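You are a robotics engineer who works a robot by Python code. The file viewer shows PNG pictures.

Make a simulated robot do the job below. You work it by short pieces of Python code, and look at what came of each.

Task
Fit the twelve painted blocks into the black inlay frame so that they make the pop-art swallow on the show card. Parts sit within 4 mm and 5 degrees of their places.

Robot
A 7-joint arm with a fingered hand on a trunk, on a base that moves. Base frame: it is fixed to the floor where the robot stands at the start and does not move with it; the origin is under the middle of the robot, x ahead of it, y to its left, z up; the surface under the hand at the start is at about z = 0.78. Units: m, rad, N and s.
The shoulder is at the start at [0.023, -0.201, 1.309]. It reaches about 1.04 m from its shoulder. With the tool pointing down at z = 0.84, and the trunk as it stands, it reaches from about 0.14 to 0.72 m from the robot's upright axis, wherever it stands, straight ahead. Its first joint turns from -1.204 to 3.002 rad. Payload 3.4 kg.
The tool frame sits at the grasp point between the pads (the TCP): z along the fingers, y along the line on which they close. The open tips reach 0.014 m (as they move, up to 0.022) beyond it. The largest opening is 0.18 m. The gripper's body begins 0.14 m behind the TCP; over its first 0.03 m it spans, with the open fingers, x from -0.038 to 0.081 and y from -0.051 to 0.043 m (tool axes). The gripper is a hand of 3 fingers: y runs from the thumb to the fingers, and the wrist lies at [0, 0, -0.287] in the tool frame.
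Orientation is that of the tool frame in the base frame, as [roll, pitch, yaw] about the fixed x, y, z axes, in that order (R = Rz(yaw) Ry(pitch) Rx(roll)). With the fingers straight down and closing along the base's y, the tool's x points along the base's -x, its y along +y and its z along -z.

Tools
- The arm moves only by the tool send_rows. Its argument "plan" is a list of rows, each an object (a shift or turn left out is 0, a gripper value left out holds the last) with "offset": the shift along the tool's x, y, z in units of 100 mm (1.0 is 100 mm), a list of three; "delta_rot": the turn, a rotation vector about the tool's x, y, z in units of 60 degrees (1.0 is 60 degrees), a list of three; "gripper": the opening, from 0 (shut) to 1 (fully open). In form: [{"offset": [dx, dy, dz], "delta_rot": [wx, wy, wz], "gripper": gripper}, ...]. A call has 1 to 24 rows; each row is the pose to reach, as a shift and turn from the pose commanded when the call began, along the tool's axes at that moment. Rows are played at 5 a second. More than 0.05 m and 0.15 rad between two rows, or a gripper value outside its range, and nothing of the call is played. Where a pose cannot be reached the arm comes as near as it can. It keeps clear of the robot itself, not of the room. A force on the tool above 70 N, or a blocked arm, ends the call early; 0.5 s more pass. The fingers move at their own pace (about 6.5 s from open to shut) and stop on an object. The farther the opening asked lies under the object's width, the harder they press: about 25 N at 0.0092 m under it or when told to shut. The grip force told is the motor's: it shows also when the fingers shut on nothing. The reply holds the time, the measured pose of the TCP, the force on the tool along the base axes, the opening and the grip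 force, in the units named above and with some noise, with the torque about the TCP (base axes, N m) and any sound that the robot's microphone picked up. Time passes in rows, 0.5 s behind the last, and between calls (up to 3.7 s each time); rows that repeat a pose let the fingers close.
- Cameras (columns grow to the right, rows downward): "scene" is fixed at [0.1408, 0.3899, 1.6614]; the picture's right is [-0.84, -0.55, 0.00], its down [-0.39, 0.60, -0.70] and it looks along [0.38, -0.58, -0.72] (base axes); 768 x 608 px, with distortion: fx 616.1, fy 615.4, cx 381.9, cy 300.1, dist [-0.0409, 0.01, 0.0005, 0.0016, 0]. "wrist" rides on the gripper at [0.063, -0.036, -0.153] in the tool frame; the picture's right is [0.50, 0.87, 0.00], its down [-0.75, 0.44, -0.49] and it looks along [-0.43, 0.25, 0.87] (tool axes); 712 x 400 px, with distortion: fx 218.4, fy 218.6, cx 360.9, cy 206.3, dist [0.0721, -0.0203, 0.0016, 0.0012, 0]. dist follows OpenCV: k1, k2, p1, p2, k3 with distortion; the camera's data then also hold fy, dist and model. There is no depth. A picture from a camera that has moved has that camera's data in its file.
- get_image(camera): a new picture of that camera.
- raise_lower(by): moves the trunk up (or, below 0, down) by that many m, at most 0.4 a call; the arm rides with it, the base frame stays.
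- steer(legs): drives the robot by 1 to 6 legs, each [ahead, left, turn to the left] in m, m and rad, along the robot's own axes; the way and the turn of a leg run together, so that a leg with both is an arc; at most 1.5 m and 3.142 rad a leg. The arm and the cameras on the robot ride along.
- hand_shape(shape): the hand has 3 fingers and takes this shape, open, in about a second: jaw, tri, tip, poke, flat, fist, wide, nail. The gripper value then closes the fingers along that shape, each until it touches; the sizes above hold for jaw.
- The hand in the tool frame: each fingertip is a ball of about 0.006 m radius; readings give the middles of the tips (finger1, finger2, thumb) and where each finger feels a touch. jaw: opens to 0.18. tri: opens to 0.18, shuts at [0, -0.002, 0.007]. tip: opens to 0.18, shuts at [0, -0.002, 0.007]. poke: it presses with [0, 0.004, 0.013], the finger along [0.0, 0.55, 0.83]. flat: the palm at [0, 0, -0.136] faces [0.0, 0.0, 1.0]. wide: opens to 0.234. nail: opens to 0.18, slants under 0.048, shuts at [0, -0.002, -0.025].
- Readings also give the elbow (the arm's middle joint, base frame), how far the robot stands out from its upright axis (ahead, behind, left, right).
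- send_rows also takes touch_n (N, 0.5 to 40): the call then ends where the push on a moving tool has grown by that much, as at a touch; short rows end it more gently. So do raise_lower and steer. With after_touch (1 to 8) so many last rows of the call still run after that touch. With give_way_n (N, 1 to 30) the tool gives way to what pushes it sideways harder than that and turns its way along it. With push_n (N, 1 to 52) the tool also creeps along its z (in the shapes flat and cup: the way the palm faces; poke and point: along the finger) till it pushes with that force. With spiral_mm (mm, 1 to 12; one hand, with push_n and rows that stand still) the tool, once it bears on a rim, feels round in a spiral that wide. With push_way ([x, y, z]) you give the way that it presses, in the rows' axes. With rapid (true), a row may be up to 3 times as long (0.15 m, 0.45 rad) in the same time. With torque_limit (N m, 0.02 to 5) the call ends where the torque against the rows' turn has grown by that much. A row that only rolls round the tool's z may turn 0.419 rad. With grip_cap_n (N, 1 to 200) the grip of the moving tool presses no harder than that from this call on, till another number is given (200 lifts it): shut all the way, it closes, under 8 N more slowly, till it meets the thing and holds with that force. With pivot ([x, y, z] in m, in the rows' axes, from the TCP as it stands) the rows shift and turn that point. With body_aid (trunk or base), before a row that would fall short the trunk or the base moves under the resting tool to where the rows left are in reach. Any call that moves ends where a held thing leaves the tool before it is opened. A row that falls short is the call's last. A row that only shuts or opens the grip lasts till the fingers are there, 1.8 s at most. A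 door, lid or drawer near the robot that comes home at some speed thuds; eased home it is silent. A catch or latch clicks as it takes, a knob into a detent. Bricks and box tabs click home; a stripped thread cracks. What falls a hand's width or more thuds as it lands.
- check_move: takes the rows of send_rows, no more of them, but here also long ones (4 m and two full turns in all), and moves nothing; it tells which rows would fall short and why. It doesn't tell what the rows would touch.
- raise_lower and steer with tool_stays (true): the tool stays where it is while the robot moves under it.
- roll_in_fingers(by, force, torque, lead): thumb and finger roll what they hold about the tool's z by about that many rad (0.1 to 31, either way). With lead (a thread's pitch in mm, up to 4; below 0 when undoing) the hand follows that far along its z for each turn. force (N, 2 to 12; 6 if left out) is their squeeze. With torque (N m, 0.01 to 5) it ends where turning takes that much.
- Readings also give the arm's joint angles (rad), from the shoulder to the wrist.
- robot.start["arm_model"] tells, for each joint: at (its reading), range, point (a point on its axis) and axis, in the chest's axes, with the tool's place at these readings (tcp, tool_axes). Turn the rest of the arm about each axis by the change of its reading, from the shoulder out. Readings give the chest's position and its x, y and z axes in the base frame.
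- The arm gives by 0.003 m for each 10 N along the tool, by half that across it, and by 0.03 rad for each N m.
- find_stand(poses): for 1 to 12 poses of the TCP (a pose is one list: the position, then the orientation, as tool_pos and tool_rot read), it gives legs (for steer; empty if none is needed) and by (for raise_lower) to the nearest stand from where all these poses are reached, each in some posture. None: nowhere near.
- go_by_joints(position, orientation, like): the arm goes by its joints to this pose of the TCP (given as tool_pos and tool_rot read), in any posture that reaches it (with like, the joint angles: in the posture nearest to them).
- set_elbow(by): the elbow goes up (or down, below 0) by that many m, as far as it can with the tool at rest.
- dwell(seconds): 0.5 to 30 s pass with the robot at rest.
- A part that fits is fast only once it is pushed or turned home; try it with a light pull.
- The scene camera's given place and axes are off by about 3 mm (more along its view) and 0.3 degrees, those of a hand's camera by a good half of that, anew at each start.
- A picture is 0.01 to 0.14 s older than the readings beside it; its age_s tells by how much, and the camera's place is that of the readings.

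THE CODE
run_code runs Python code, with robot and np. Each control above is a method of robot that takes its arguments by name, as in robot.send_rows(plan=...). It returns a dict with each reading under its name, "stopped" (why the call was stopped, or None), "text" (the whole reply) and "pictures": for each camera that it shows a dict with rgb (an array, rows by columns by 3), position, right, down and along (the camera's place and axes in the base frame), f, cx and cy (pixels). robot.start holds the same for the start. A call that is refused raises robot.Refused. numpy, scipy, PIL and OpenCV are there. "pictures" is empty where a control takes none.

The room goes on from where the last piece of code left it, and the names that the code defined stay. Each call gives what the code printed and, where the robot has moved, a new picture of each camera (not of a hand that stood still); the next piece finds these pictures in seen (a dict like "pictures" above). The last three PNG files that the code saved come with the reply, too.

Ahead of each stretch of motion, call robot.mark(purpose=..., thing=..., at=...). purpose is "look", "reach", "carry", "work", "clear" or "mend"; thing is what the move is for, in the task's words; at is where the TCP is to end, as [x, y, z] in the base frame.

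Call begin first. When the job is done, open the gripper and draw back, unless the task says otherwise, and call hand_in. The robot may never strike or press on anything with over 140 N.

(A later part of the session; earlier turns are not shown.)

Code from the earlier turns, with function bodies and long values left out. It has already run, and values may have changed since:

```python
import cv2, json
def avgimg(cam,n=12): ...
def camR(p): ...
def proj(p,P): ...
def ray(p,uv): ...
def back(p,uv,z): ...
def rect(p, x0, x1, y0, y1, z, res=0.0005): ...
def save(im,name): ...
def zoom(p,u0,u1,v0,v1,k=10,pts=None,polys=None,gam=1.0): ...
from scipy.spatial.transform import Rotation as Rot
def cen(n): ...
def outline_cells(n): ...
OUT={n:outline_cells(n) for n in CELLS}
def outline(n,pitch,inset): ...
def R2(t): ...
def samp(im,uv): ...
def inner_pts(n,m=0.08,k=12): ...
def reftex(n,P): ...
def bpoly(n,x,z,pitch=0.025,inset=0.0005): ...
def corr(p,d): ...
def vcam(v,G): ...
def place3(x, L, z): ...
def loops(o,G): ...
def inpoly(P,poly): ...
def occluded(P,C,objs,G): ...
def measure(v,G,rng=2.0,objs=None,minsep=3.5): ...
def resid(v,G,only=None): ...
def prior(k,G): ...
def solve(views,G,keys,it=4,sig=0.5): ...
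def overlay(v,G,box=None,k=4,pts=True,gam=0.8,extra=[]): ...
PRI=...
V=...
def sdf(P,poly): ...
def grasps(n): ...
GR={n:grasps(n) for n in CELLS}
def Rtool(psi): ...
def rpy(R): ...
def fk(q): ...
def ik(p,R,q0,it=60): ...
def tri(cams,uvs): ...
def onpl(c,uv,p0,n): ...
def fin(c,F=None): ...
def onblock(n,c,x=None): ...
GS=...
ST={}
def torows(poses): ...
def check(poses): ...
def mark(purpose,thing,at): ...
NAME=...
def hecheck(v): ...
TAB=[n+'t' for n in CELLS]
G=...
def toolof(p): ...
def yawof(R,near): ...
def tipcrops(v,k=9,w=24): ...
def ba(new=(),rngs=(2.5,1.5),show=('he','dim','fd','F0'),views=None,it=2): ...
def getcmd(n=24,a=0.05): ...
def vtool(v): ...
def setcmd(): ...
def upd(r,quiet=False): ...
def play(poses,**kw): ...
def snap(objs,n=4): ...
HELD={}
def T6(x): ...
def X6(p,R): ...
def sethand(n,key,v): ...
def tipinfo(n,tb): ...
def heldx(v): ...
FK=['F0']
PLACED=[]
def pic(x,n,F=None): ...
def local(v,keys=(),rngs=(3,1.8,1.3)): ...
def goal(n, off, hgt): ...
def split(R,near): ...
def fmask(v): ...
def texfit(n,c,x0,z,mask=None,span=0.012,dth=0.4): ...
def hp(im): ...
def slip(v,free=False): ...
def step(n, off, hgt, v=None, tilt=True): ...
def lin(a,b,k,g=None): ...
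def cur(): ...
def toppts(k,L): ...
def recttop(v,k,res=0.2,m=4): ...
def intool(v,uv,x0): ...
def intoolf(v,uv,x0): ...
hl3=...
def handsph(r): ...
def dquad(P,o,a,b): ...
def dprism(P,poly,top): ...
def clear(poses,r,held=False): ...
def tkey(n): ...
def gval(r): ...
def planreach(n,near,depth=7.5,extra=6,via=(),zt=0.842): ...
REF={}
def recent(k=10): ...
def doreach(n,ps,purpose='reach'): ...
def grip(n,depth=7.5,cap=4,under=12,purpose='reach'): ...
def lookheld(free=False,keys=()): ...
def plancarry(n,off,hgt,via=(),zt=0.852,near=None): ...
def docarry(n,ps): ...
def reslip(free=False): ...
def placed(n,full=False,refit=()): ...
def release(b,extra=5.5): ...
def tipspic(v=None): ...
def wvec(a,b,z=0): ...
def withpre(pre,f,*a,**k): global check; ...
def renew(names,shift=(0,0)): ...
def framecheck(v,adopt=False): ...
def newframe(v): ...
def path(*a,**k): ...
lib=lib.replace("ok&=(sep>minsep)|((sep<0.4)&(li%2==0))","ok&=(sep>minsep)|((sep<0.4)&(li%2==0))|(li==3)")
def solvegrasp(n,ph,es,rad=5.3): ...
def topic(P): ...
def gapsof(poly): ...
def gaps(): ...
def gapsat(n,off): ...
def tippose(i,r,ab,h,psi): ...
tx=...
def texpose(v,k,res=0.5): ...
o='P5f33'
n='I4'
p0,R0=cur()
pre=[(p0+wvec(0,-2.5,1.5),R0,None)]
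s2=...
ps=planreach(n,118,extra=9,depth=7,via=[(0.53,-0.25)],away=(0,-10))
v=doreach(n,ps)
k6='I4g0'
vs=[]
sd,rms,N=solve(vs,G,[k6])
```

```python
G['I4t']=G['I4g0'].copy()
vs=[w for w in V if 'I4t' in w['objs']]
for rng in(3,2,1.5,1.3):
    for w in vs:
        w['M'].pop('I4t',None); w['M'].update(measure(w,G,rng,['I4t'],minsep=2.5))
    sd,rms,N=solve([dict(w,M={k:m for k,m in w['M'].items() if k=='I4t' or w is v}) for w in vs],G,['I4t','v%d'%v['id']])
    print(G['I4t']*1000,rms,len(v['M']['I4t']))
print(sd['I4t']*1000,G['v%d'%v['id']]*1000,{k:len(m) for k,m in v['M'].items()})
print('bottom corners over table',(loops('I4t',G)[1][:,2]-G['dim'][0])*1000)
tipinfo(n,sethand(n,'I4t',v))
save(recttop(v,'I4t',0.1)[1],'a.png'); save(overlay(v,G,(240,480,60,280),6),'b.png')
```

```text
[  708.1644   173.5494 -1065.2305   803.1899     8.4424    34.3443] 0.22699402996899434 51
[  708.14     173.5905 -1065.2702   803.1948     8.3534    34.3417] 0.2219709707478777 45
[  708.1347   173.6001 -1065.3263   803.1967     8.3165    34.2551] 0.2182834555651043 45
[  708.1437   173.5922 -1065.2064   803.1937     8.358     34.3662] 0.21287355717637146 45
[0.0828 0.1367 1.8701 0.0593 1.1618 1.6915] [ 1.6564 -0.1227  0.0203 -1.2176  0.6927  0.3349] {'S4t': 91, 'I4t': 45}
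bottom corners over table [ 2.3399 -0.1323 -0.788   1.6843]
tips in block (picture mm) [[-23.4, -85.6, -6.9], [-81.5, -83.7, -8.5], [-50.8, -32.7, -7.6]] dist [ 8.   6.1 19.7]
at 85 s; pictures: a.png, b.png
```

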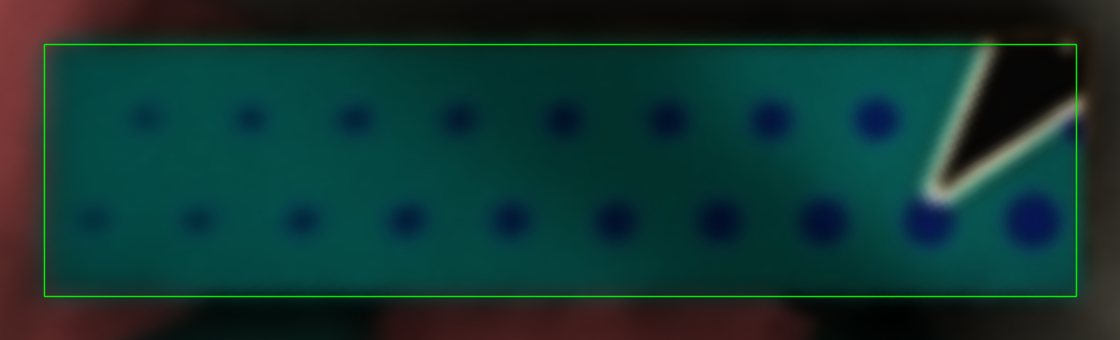

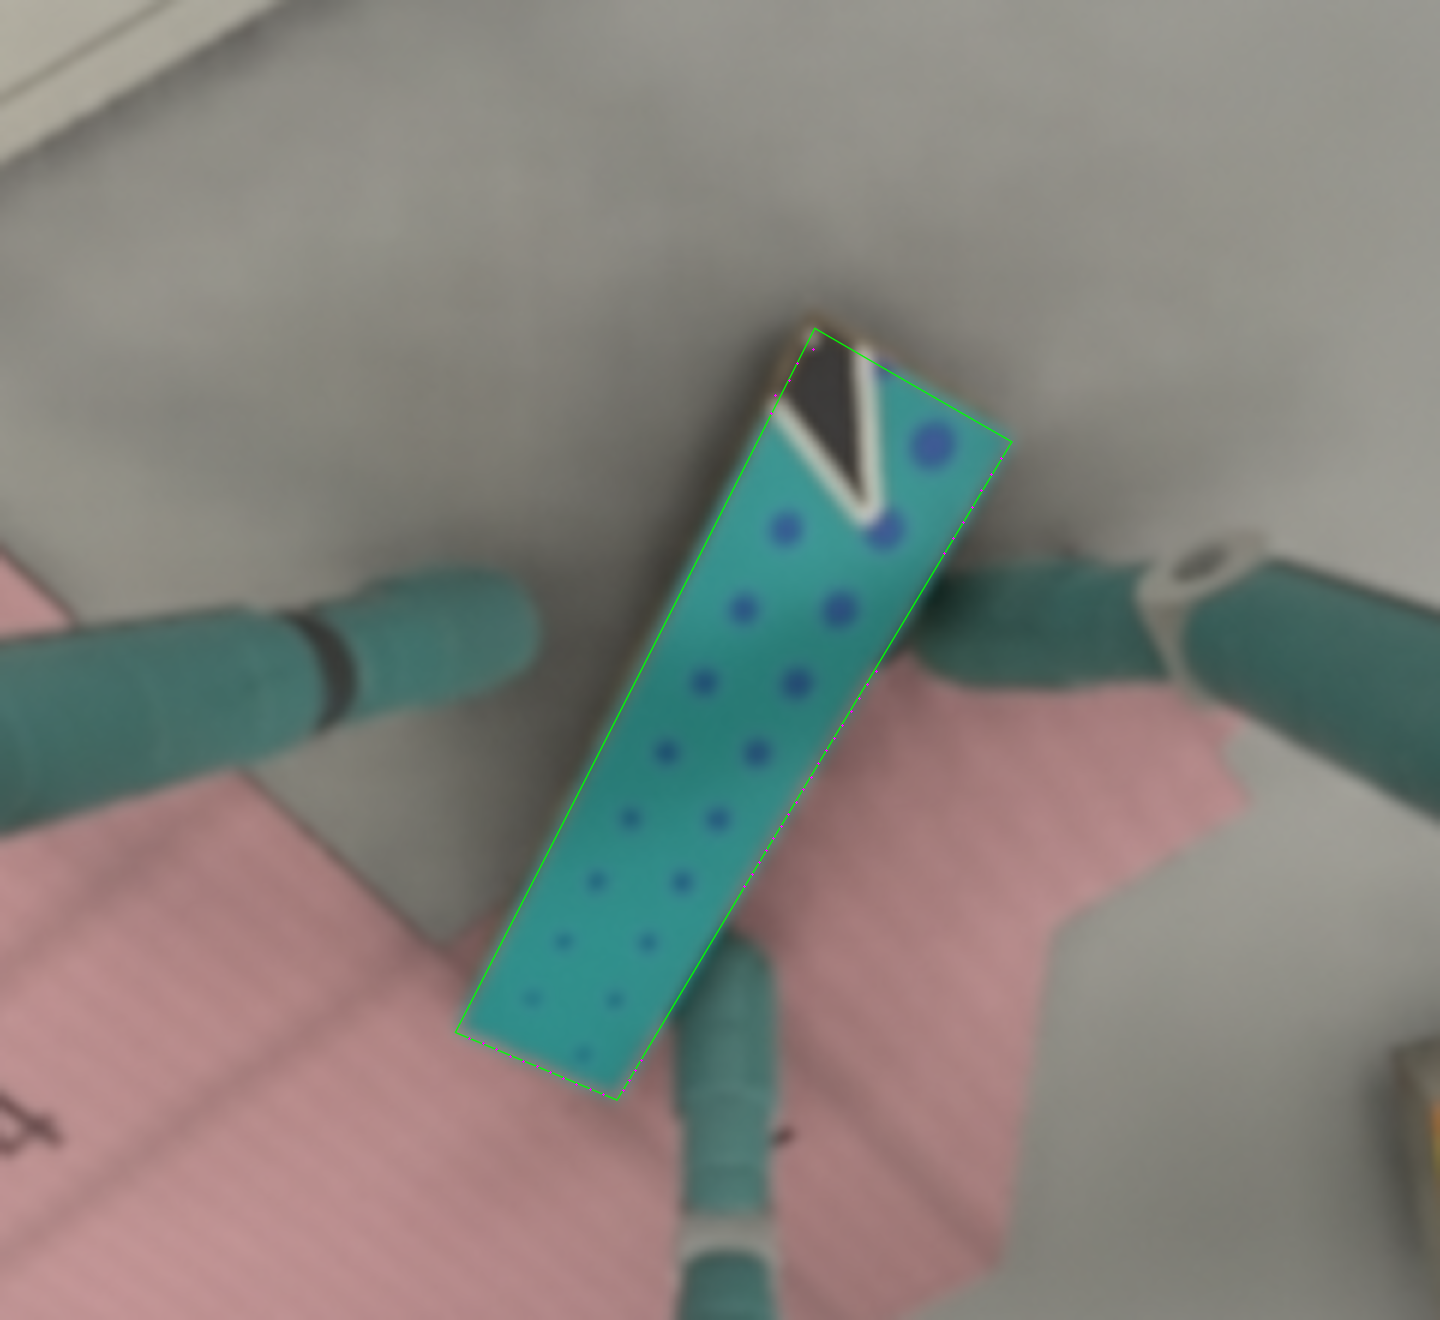

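```python
G['I4t'][:2]+=R2(G['I4t'][2])@[0.00035,0.00015]; PRI['I4t']=(G['I4t'].copy(),np.array([1e-5,1e-5,1e-4,1e-5,1e-4,1e-4]))
def grip(n,depth=7,cap=3.2,under=12,purpose='reach'):
    v=V[-1]; k=tkey(n); t,Rt=vtool(v); x0=G[k]; top=x0[3] if len(x0)==6 else G['dim'][0]+G['dim'][1]
    tgt=np.r_[onblock(n,GS[n][1],x0),top+0.007-depth/1000]; p=ST['p']+tgt-t
    T=2*np.pi/3; dy=(x0[2]+np.radians(GS[n][0]-30)-yawof(Rt,0)+T/2)%T-T/2; R=Rot.from_euler('z',dy if abs(dy)>0.012 else 0).as_matrix()@ST['R']
    mark(purpose,NAME[n],p); g=gval(GS[n][2]/1000)-under/180
    play([(p,R,gval(GS[n][2]/1000+0.0035)),(p,R,g)],grip_cap_n=cap)
    TAB.remove(k); k2=n+'t%d'%len(V); G[k2]=x0.copy(); v=snap(FK+TAB+PLACED); v['occ']=[k2]; local(v)
    for _ in range(2): x,sd,e=texpose(v,k2); G[k2]=x
    print('moved by grip mm/mrad',((x-G[k])*1000).round(2),'+-',(sd*1000).round(2),'res %.1f'%e)
    if len(x)==3:
        k6=n+'g%d'%len(V); G[k6]=np.r_[x,top,0,0]; x6,sd,e=texpose(v,k6); print('  6dof',((x6-G[k6])*1000).round(2),'+-',(sd*1000).round(2),'res %.1f'%e)
    tipinfo(n,sethand(n,k2,v)); HELD['p0'],HELD['R0']=HELD['p'].copy(),HELD['R'].copy()
    save(overlay(v,G,(240,480,60,280),6,extra=[loops(k2,G)[0]],pts=False),'b.png')
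grip(n,depth=7.5)
ps=plancarry(n,(2.5,2.5,0),16,zt=0.848,via=[(0.51,-0.22)])
```

```text
t: 86.3 | tool_pos: [0.7033, 0.1703, 0.8029] | tool_rot: [3.14, 0.005, -1.059] | wrist_force: [0.7, 0.0, 0.1] | torque: [-0.02, -0.03, -0.01] | opening: 0.0343 | grasp_force: 2.8 | fingertips: [[0.0184, 0.0124, 0.0052], [-0.0174, 0.0118, 0.0068], [0.0002, -0.0225, 0.0066]] | touch: [[0.0182, 0.0071, 0.0062], [-0.0171, 0.0071, 0.0073], [0.0001, -0.0184, 0.0074]] | joint angles: [1.079, -0.141, -1.386, 1.005, 1.018, -1.506, -2.534] | meas-cmd [ 1.   0.6 -0.4] [4. 4. 3.] | stopped: None
cam-tool minus reading mm [-1.61  0.71 -0.13] rot mrad [ 0.2 -1.8 -4.3]
local rms 0.216 N 108 [ 0.4  -0.57  0.31  0.53 -0.02  1.12] +- [0.5  0.4  0.4  1.31 1.12 1.13]
moved by grip mm/mrad [-0.95 -0.45  9.68  0.77 -0.72 -2.34] +- [ 0.35  0.19  5.65  1.01 24.49 30.94] res 1.8
tips in block (picture mm) [[-34.1, -83.3, -6.2], [-69.8, -82.4, -8.4], [-52.0, -48.2, -7.1]] dist [5.7 4.8 4.2]
to [ 0.3692 -0.4154  0.8265] 80.8
clearance mm {'held-rim': 7.1}
24 rows; every row is in reach
fingertips at the last pose, as now bent (base frame): [[0.355, -0.431, 0.82], [0.361, -0.397, 0.819], [0.392, -0.419, 0.82]]
at 86 s; pictures: scene, wrist, b.png
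```

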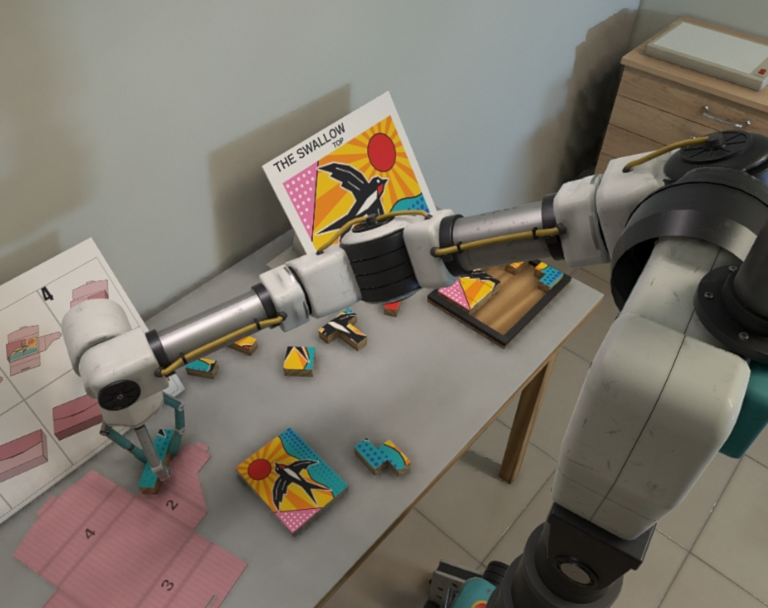

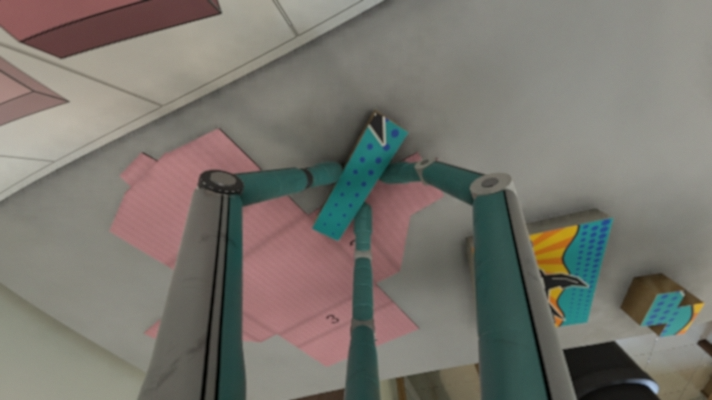

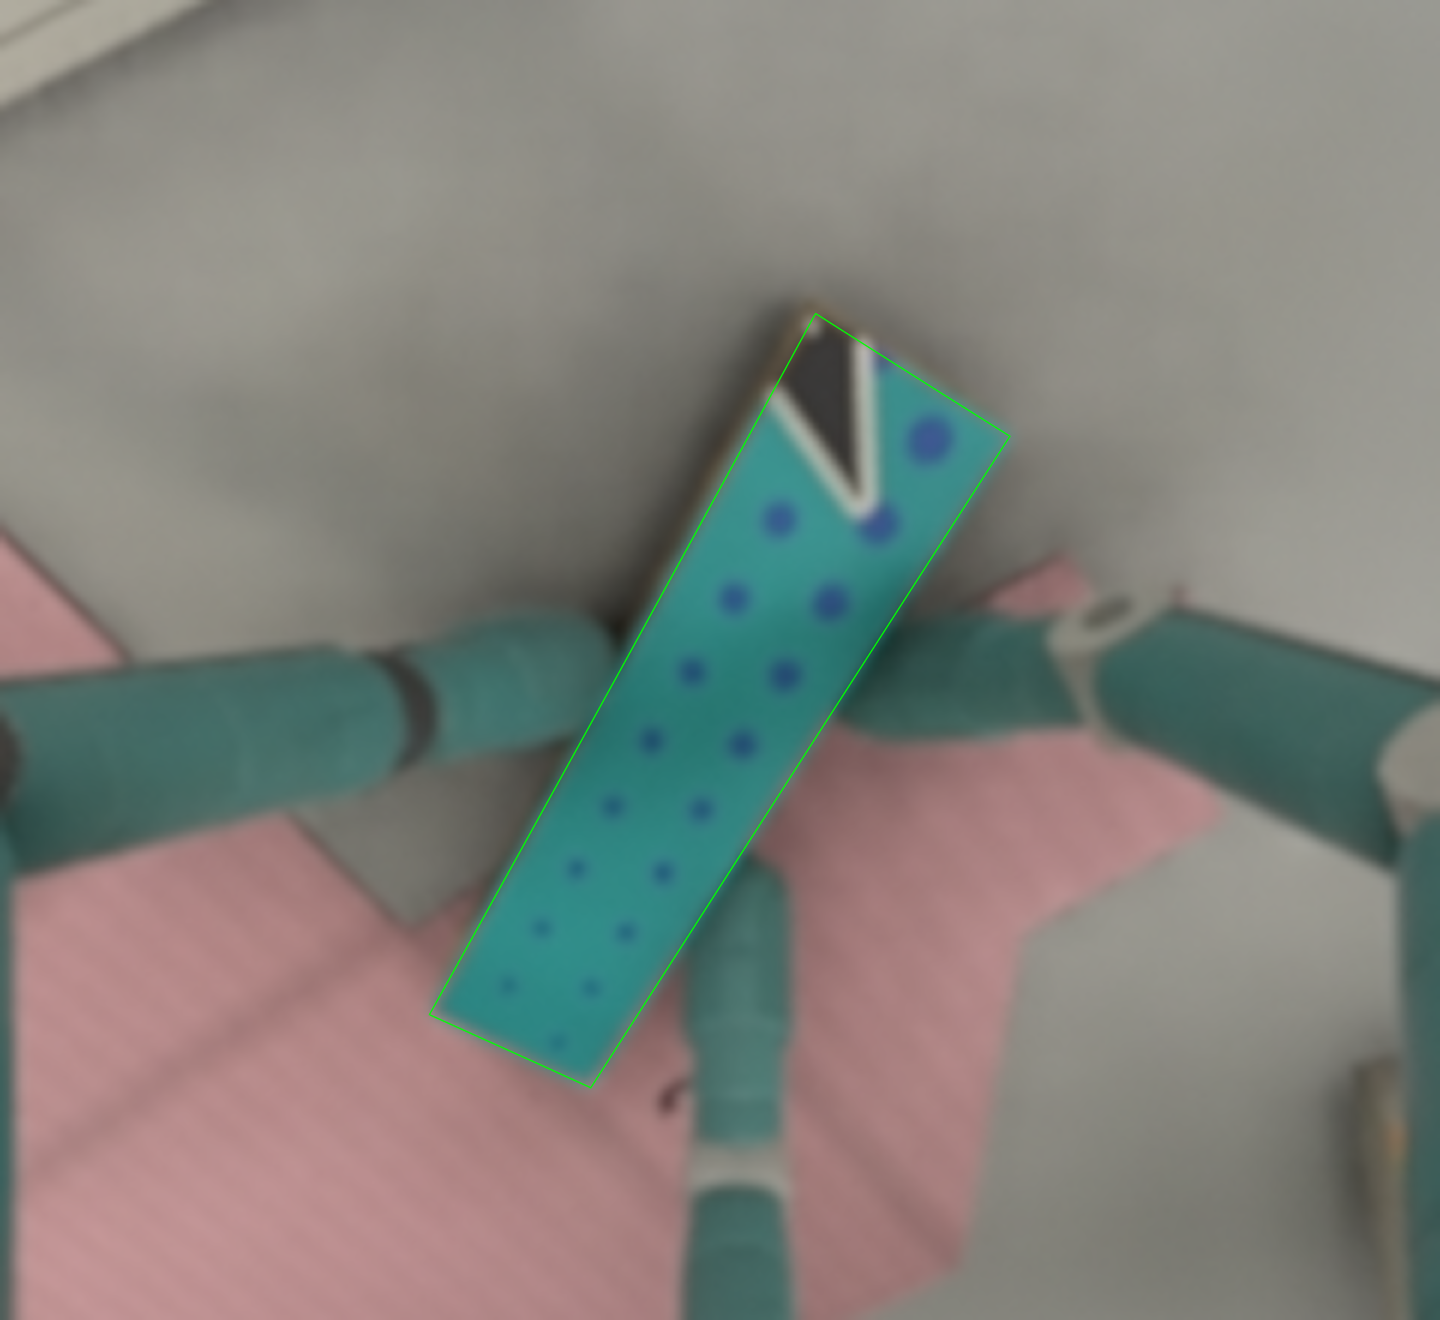

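```python
mark('carry',NAME[n],goal(n,(0,0,0),3)[0])
r=play(path([ST['p']+[0,0,0.014]],ST['psi'],vmax=0.007))
v=lookheld(); d=slip(v)[0]
tot=np.r_[HELD['p']-HELD['p0'],Rot.from_matrix(HELD['R']@HELD['R0'].T).as_rotvec()]
if not r['stopped'] and np.abs(tot[:3]).max()<0.0012 and np.abs(tot[3:]).max()<0.04:
    ps=plancarry(n,(2.5,2.5,0),16,zt=0.846,via=[(0.51,-0.22)]); v=docarry(n,ps); framecheck(v); gaps()
```

```text
t: 87.5 | tool_pos: [0.7025, 0.1695, 0.8163] | tool_rot: [3.139, 0.005, -1.063] | wrist_force: [0.7, -0.2, -0.5] | torque: [0.0, 0.01, 0.01] | opening: 0.0342 | grasp_force: 3.3 | fingertips: [[0.0168, 0.0121, 0.0057], [-0.0174, 0.0118, 0.0068], [0.0002, -0.0225, 0.0066]] | touch: [[0.0164, 0.0079, 0.0065], [-0.0165, 0.0066, 0.0065], [-0.0007, -0.0179, 0.0073]] | joint angles: [1.089, -0.127, -1.374, 1.042, 1.021, -1.532, -2.52] | meas-cmd [ 0.2 -0.2 -1. ] [ 3.  5. -1.] | stopped: None
cam-tool minus reading mm [ 0.04  0.46 -1.65] rot mrad [ 2.2 -3.9  0.9]
local rms 0.230 N 108 [-0.75 -0.66  1.53 -0.72  1.27 -0.61] +- [0.41 0.34 0.39 1.27 0.95 1.03]
slip mm/mrad [-0.09 -0.09 -0.02  1.7   1.41 -8.3 ] res 0.9 free [-0.12 -0.11 -0.15  6.93  3.74 -8.77]
held off place (a,b mm, deg) [-630.12  240.27   37.85] bottom over floor 6.7 tilt [ 9.9 31.3] vis-cmd [-0.52 -0.42 -1.08]
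to [ 0.3693 -0.4156  0.8266] 81.3
clearance mm {'held-rim': 7.1}
24 rows; every row is in reach
fingertips at the last pose, as now bent (base frame): [[0.355, -0.431, 0.82], [0.36, -0.397, 0.819], [0.392, -0.419, 0.819]]
t: 92.6 | tool_pos: [0.3687, -0.4157, 0.8272] | tool_rot: [-3.124, -0.016, -1.724] | wrist_force: [-0.1, 0.0, -0.8] | torque: [-0.01, 0.0, 0.03] | opening: 0.0342 | grasp_force: 3.4 | fingertips: [[0.0168, 0.0121, 0.0057], [-0.0174, 0.0118, 0.0068], [0.0002, -0.0225, 0.0066]] | touch: [[0.0167, 0.0069, 0.0055], [-0.0172, 0.0073, 0.0069], [-0.0002, -0.0178, 0.0072]] | joint angles: [0.38, 1.723, -1.218, 2.431, 0.918, -0.951, -2.019] | meas-cmd [-0.6 -0.1  0.6] [ 4.  5. -1.] | stopped: None
cam-tool minus reading mm [ 0.2   0.42 -2.22] rot mrad [1.1 0.7 0.1]
local rms 0.213 N 858 [-0.1  -0.87  0.64 -0.45 -1.05  0.25] +- [0.04 0.05 0.08 0.35 0.52 0.2 ]
slip mm/mrad [-0.1  -0.11 -0.02  2.28  3.22 -7.03] res 2.5 free [-0.14 -0.14 -0.18 10.3   6.87 -7.78]
held off place (a,b mm, deg) [3.14 2.09 0.05] bottom over floor 16.2 tilt [6.  3.6] vis-cmd [-0.49 -0.57 -0.95]
frame moved [-0.22  0.4  -0.73] +- [0.14 0.18 0.94] 0.12148405118890337 {'L4f33': [-0.68, 0.79, -0.09], 'U5fm20': [1.04, 0.66, -0.08], 'V5f22': [0.62, 0.97, 0.1], 'L3f27': [1.15, -0.78, -0.09], 'P5f33': [-0.12, 0.89, 0.02]}
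 held then [3.42 2.26 0.08]
gaps now {'-arim': 3.89, '-brim': 2.87}
at 93 s; pictures: scene, wrist, b.png
```

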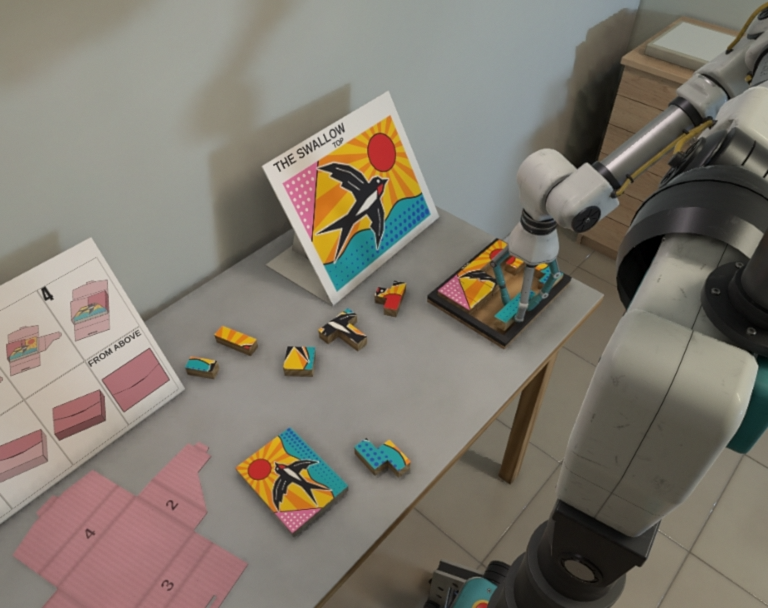

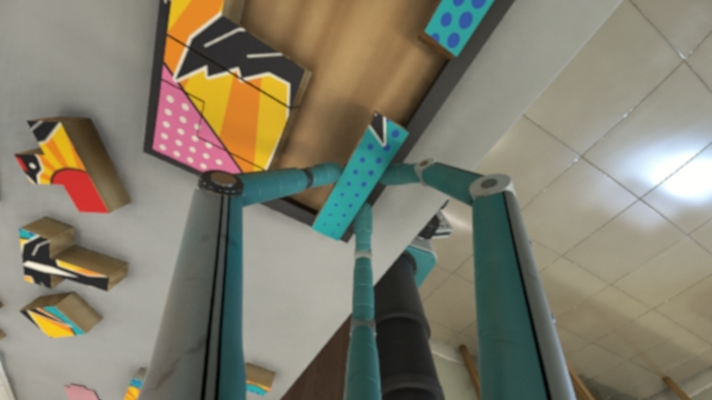

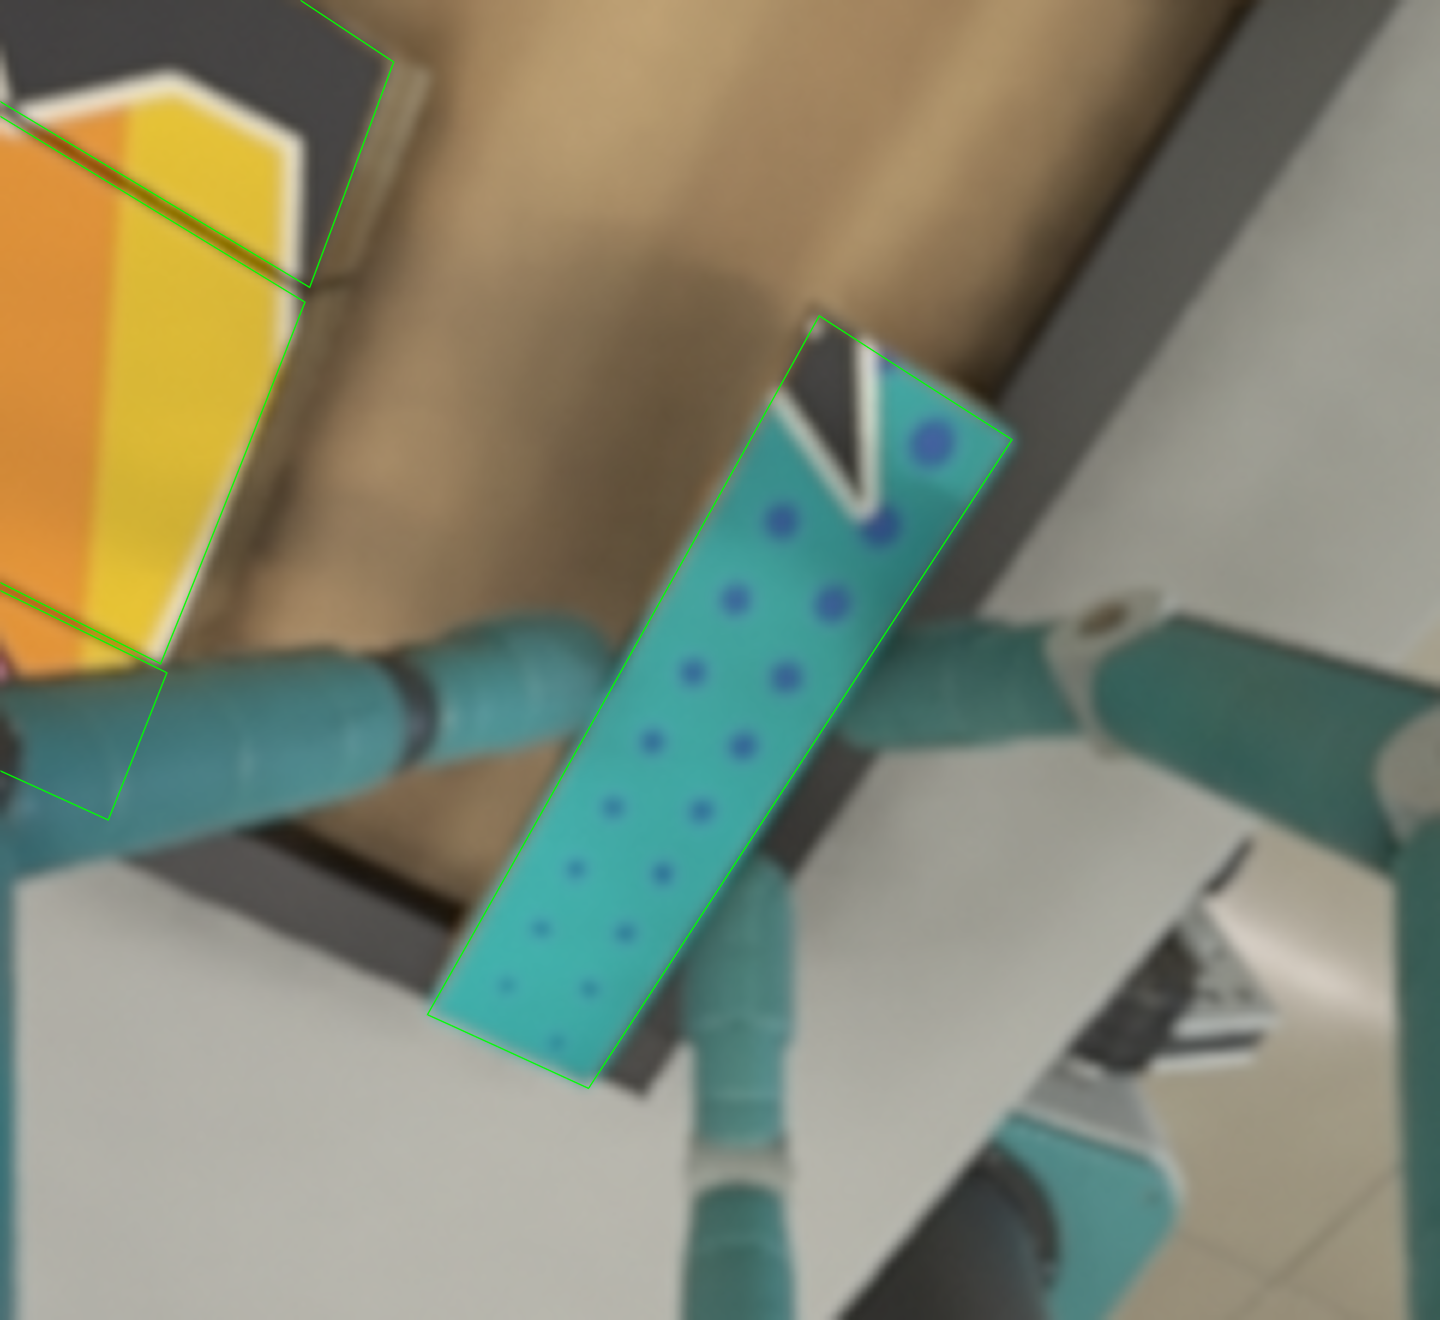

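```python
def refit(v,names):
    old=list(PLACED); new=renew(names); ren=dict(zip(old,PLACED)); v['objs']=[ren.get(o,o) for o in v['objs']]
    for _ in range(2):
        local(v,new,(1.5,))
        for o in new:
            t=texpose(v,o)
            if t: PRI[o]=(t[0],np.hypot(t[1],[1e-4,1e-4,2e-3]))
    for o in PLACED: t=texpose(v,o); print(' ',o,pic(G[o],o[:2]).round(2),len(v['M'].get(o,[])),t and (pic(t[0],o[:2]).round(2),round(t[2],1)))
refit(v,['L4','P5','V5']); reslip()
a=step(n,(1.2,1.0,0),7); b=step(n,(-0.9,-0.9,0),4.9)
mark('carry',NAME[n],b[0]); play(lin(cur(),a,2)+lin(a,b,2)); v=lookheld(); gaps(); print(tipspic().round(1))
```

```text
local rms 0.167 N 865 [-0.03 -0.9   0.76 -0.47 -0.48  0.37] +- [0.04 0.05 0.09 0.35 0.57 0.2 ]
local rms 0.160 N 869 [-0.04 -0.9   0.74 -0.55 -0.64  0.35] +- [0.04 0.05 0.08 0.35 0.55 0.2 ]
  L4fn38 [-0.87  0.68 -0.07] 41 (array([-0.88,  0.69, -0.01]), 2.0)
  U5fm20 [ 0.7   0.32 -0.13] 0 None
  V5fn38 [ 0.07  0.82 -0.  ] 52 (array([0.08, 0.73, 0.02]), 8.5)
  L3f27 [ 0.75 -0.97  0.03] 51 (array([ 0.85, -0.84, -0.  ]), 2.9)
  P5fn38 [-0.39  0.76  0.02] 49 (array([-0.39,  0.65, -0.  ]), 2.8)
[-0.096  -0.1086 -0.0237  2.2846  3.2206 -7.0292] [3.1577 2.1474 0.06  ]
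t: 93.8 | tool_pos: [0.3682, -0.4123, 0.8146] | tool_rot: [-3.121, -0.024, -1.725] | wrist_force: [0.4, -0.9, 0.5] | torque: [0.0, 0.02, 0.0] | opening: 0.0342 | grasp_force: 3.3 | fingertips: [[0.0168, 0.0121, 0.0057], [-0.0174, 0.0118, 0.0068], [0.0002, -0.0225, 0.0066]] | touch: [[0.0167, 0.0072, 0.0063], [-0.0173, 0.0061, 0.0069], [-0.0006, -0.0177, 0.0065]] | joint angles: [0.363, 1.695, -1.236, 2.424, 0.86, -0.953, -1.983] | meas-cmd [ 1.3 -1.2 -0.5] [ 1.  7. -1.] | stopped: None
cam-tool minus reading mm [-1.21  0.82  0.82] rot mrad [ 3.5 -1.1  0.3]
local rms 0.167 N 889 [ 0.09 -0.09 -1.22 -1.7  -1.49  0.38] +- [0.03 0.04 0.07 0.33 0.46 0.2 ]
slip mm/mrad [-0.1  -0.11 -0.03  2.78  3.1  -6.88] res 2.6 free [-0.16 -0.15 -0.26 12.38  8.06 -7.93]
held off place (a,b mm, deg) [-1.12 -0.33  0.03] bottom over floor 4.8 tilt [-1.4 -0.9] vis-cmd [ 0.17 -0.47 -0.92]
gaps now {'-arim': -0.22, '-brim': 0.6}
[[-36.5 -83.1  20.2]
 [-70.7 -82.8  18.4]
 [-53.2 -48.5  19.7]]
at 94 s; pictures: scene, wrist, b.png
```

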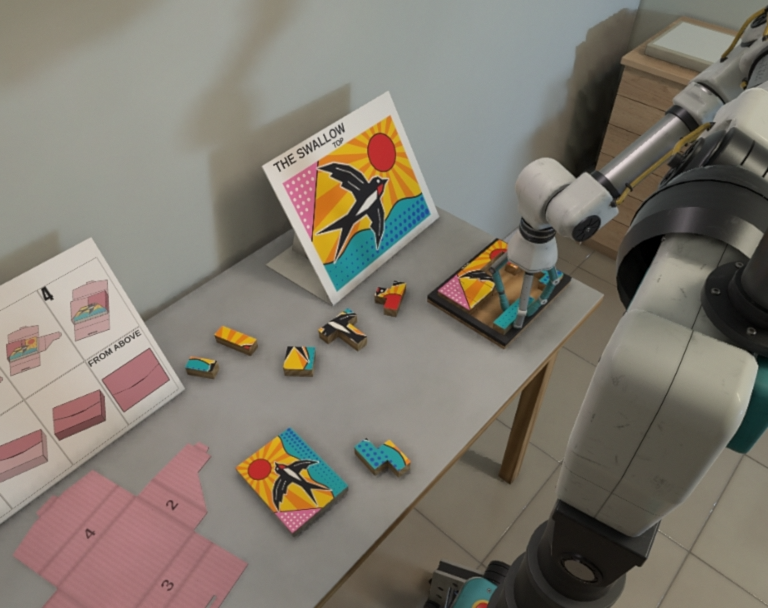

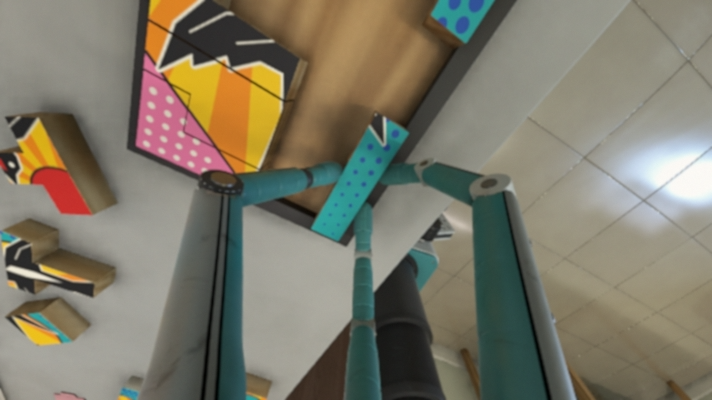

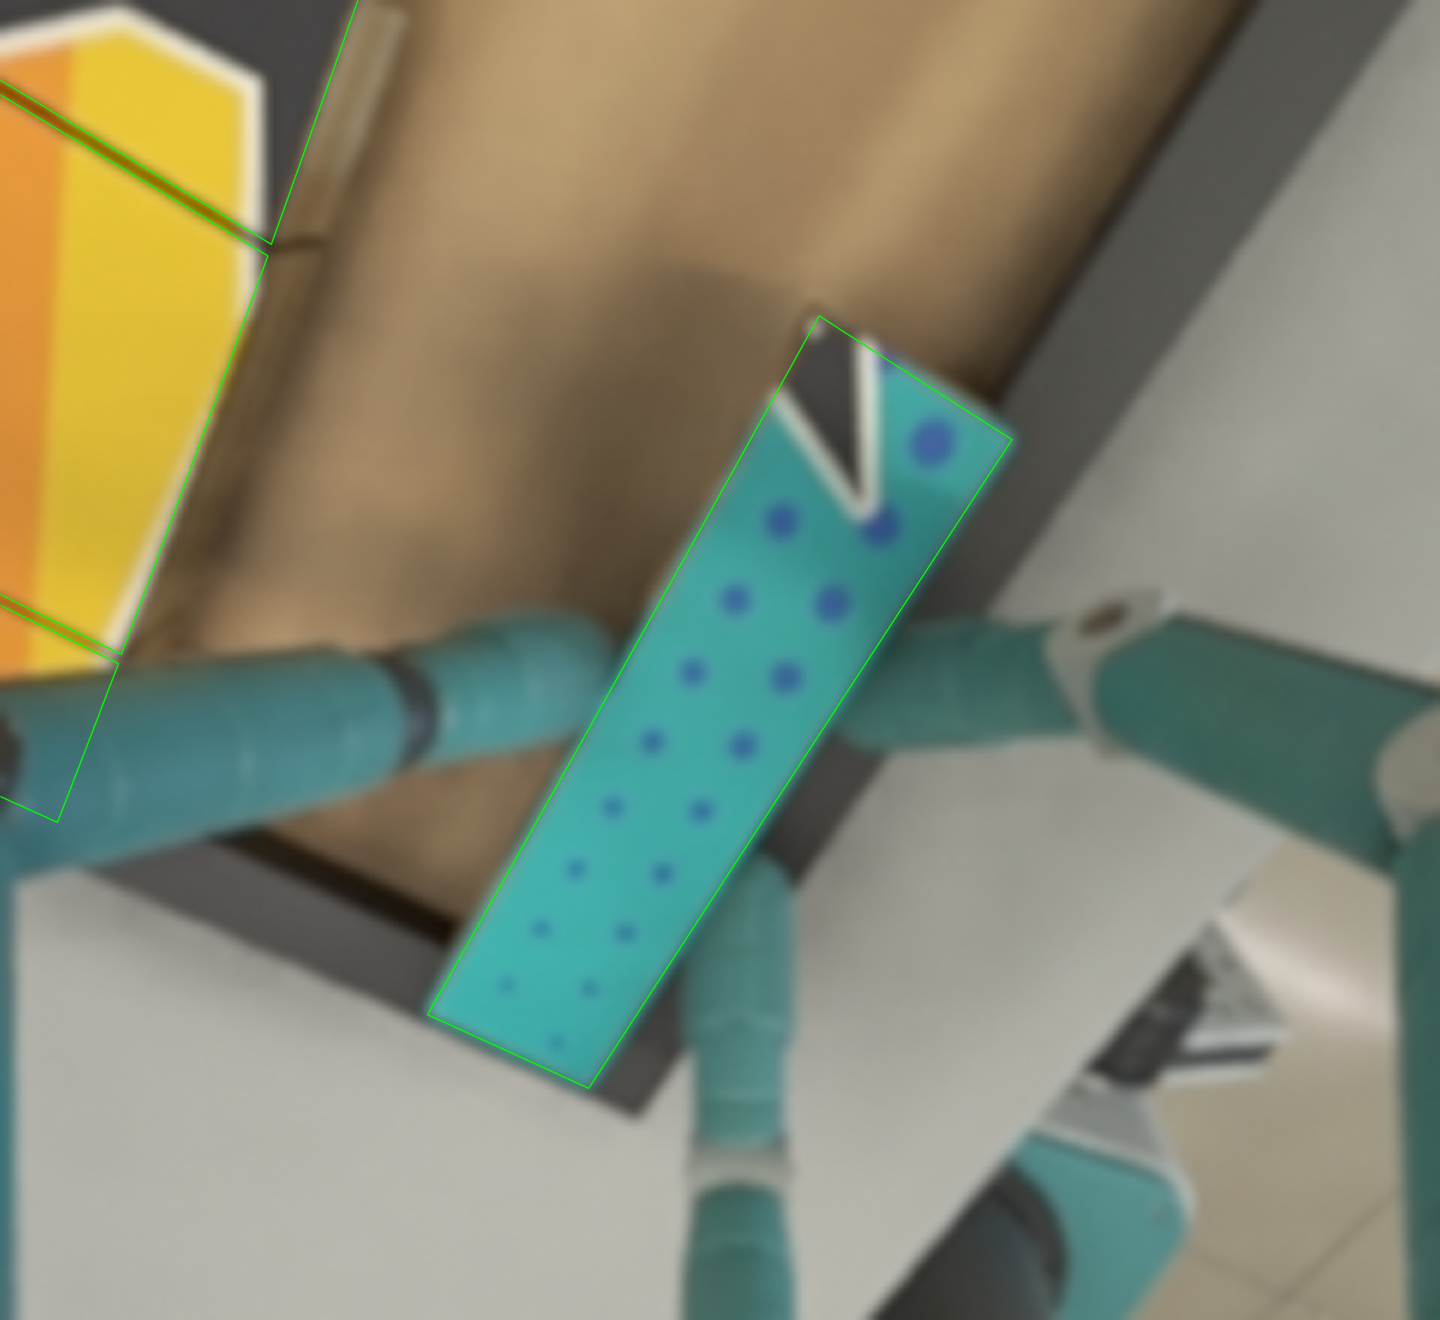

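```python
b=(ST['p']+wvec(0,-0.7,0),ST['R'])
mark('carry',NAME[n],b[0]); play(lin(cur(),b,1)+release(b,8))
v=placed(n,True); framecheck(v); print(tipspic().round(1))
```

```text
t: 95.7 | tool_pos: [0.3657, -0.4115, 0.814] | tool_rot: [-3.121, -0.024, -1.725] | wrist_force: [-0.4, -0.8, 0.8] | mean force: [0.03, 0.26, -0.11] | torque: [0.04, -0.01, -0.01] | opening: 0.0465 | grasp_force: 0.1 | fingertips: [[0.0248, 0.0147, 0.007], [-0.026, 0.0152, 0.0075], [-0.0001, -0.0289, 0.007]] | touch: [-, [-0.0238, 0.0179, 0.0155], -] | joint angles: [0.361, 1.698, -1.237, 2.426, 0.857, -0.951, -1.981] | meas-cmd [-0.5 -0.5 -1.1] [ 1.  7. -1.] | stopped: None
cam-tool minus reading mm [-0.58 -0.41 -0.39] rot mrad [ 3.3 -0.6  0.2]
local rms 0.151 N 923 [ 0.79  0.54  0.59 -0.88 -1.83  0.92] +- [0.03 0.04 0.06 0.31 0.43 0.2 ]
L4fn38 kept  [-0.87  0.68 -0.07] 47 | paint (array([-0.84,  0.69, -0.01]), array([0.09, 0.11, 0.27]), 2.1)
U5fm20 kept  [ 0.7   0.32 -0.13] 0 | paint None
V5fn38 kept  [ 0.07  0.82 -0.  ] 36 | paint (array([0.11, 0.72, 0.01]), array([0.1 , 0.07, 0.14]), 11.0)
L3f27 kept  [ 0.75 -0.97  0.03] 44 | paint None
P5fn38 kept  [-0.39  0.76  0.02] 54 | paint (array([-0.38,  0.65, -0.02]), array([0.07, 0.1 , 0.23]), 2.9)
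I4f39 edges [-0.33  0.02  0.19] 47 | paint (array([-0.47, -0.  ,  0.25]), array([0.16, 0.12, 0.24]), 2.8)
rms 0.132 N 30300
   he [ 0.25  0.6   1.38  1.07  1.24 -1.43] +- [0.11 0.12 0.12 0.27 0.27 0.27]
   dim [779.98  22.01  26.01   0.39] +- [0.09 0.02 0.01 0.01]
   fd [104.6   78.59  13.77  18.83   7.9 ] +- [0.03 0.03 0.02 0.05 0.05]
   F20 [  429.08  -475.24 -1725.25] +- [0.04 0.05 0.24]
   v39 [ 0.76  0.57  0.62 -0.79 -1.52  0.87] +- [0.11 0.11 0.12 0.41 0.52 0.34]
{'L4fn38': [-0.85, 0.77, -0.07], 'U5fm20': [0.8, 0.39, -0.13], 'V5fn38': [0.14, 0.95, 0.06], 'L3f27': [0.87, -0.94, 0.02], 'P5fn38': [-0.31, 0.84, -0.0], 'I4f39': [-0.38, -0.0, 0.19]}
seat check 6dof [-0.11  0.17 -0.58 -0.01  7.11  4.9 ] +- [ 0.21  0.32  5.55  1.07 22.79 35.21]
frame moved [-0.05  0.24 -0.36] +- [0.14 0.17 0.89] 0.12064215203805741 {'L4fn38': [-0.73, 0.86, -0.06], 'U5fm20': [1.02, 0.51, -0.11], 'V5fn38': [0.33, 1.19, 0.33], 'L3f27': [1.2, -0.8, -0.02], 'P5fn38': [-0.06, 0.95, -0.05], 'I4f39': [-0.35, 0.01, 0.21]}
[[-28.4 -86.8  19.6]
 [-79.2 -87.3  18. ]
 [-53.4 -43.2  20. ]]
at 96 s; pictures: scene, wrist, b.png
```

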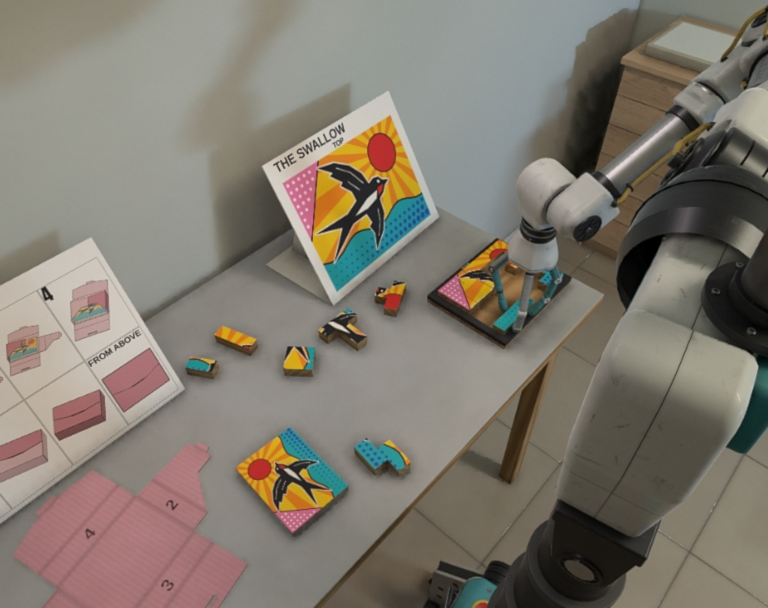

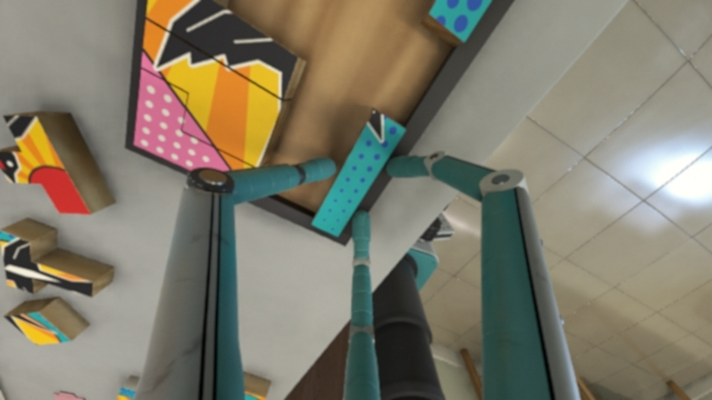

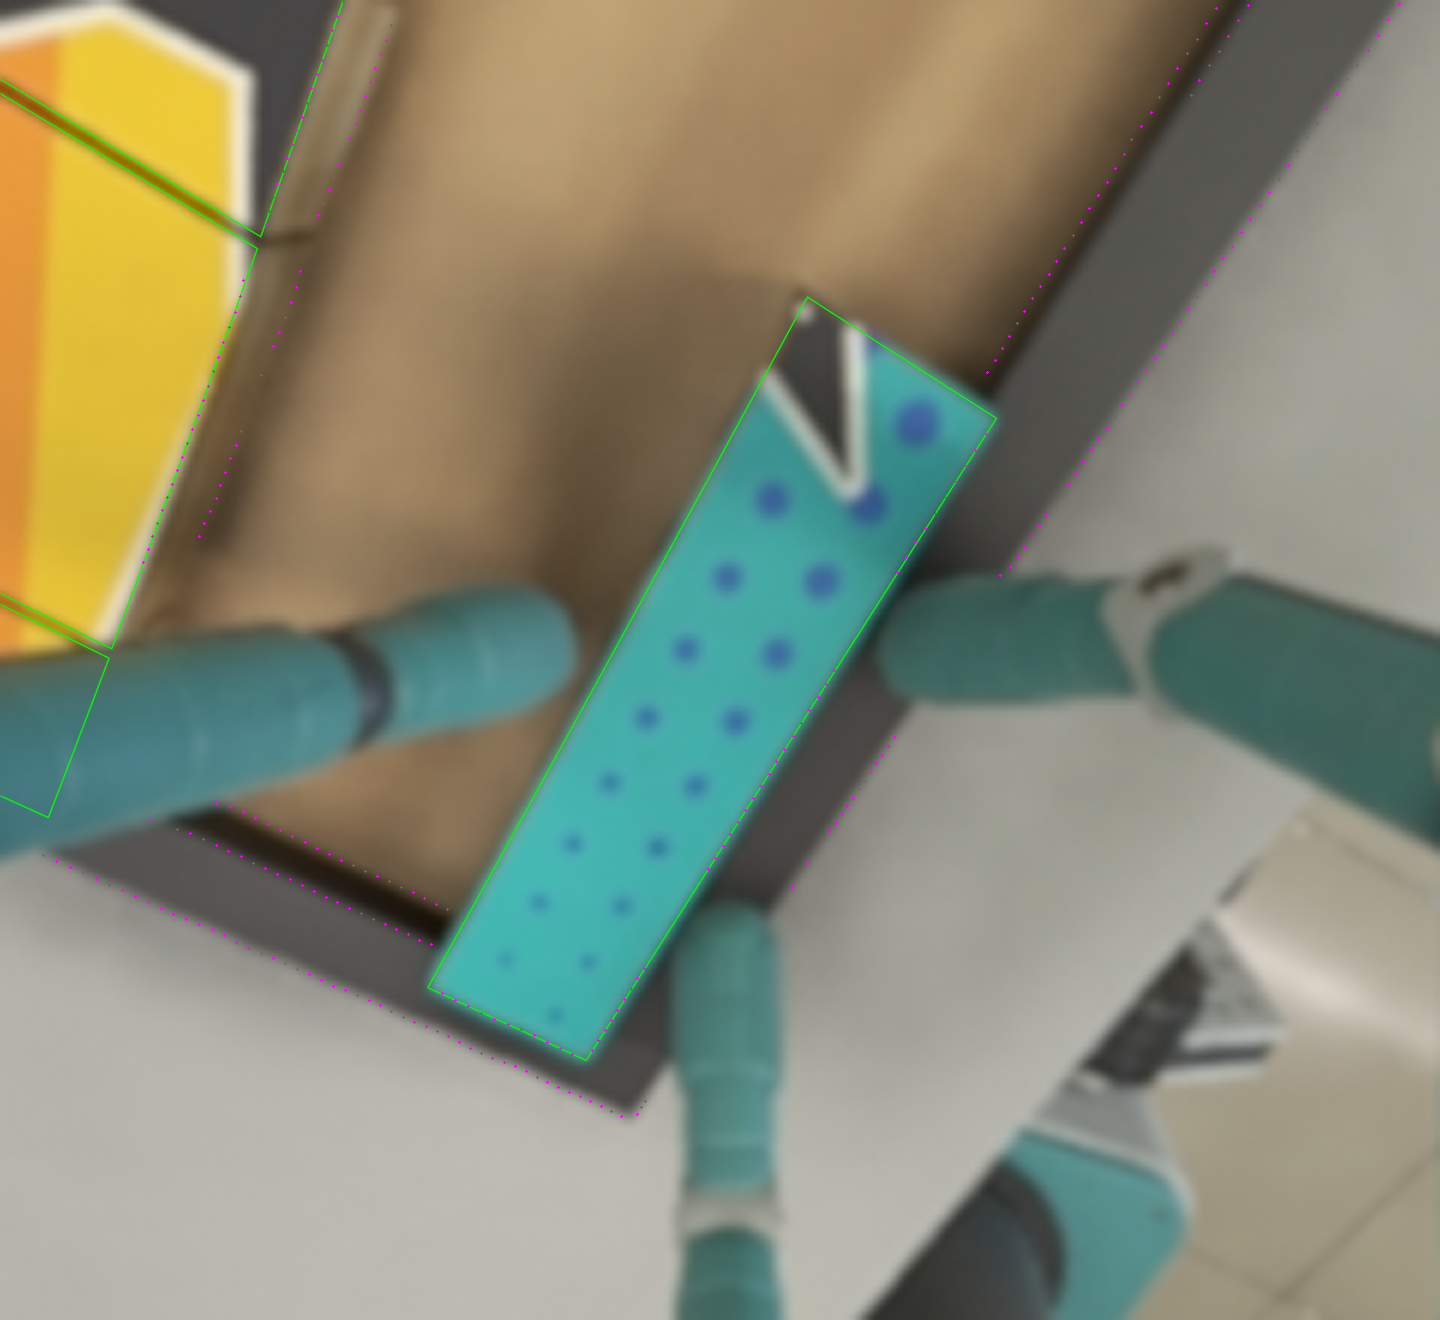

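```python
lib=lib.replace("def vcam(v,G):\n","def vcam(v,G):\n    if 'frozen' in v: return v['frozen']\n"); exec(lib)
def freeze(n):
    v0,k0=REF[n]
    if 'frozen' in v0: return
    w=dict(v0,frozen=vcam(v0,G)); x=G[k0]; k=n+'r'; G[k]=x.copy() if len(x)==6 else np.r_[x,G['dim'][0]+G['dim'][1],0,0]; REF[n]=(w,k)
freeze('I4')
for w in V: w['M'].pop('I4t',None)
ba([],(1,),it=3)
def planok(ps,tol=2.0): return True
tp=tipspic(); db=-47.2-tp[2,1]; print(db)
p0,R0=cur(); pre=[(p0+wvec(0,db*.3,1.5),R0,None),(p0+wvec(0,db*.9,1.0),R0,None),(p0+wvec(0,db,1.0),R0,None),(p0+wvec(0,db+2.5,2.5),R0,None)]
n='O4'; ph,c,r_=solvegrasp('O4',30,[q for q in GR['O4'] if q['ph']==30][0]['es']); GS[n]=(ph,(c[0],c[1]-1.2),r_)
ps=withpre(pre,planreach,n,61,extra=7,depth=6.3)
```

```text
rms 0.132 N 29318
   he [ 0.28  1.    0.66  1.04  1.11 -1.16] +- [0.11 0.77 1.35 0.28 0.3  0.36]
   dim [780.9   21.98  26.01   0.39] +- [1.55 0.02 0.01 0.01]
   fd [104.55  78.56  13.77  18.79   7.88] +- [0.03 0.03 0.02 0.05 0.05]
   F0 [  429.16  -474.81 -1724.7 ] +- [0.06 0.06 0.4 ]
-4.031237157181508
[[-47.1, -3.4], [-108.9, -3.4], [-78.0, -56.9]]
target [ 0.6504 -0.1072  0.8046] psi 61.2
clearance mm {'O4t': 5.9, 'I4f39': 11.3, 'rim': 5.2}
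23 rows; every row is in reach
fingertips at the last pose, as now bent (base frame): [[0.625, -0.122, 0.797], [0.65, -0.077, 0.797], [0.676, -0.121, 0.797]]
at 96 s; pictures: scene, wrist
```

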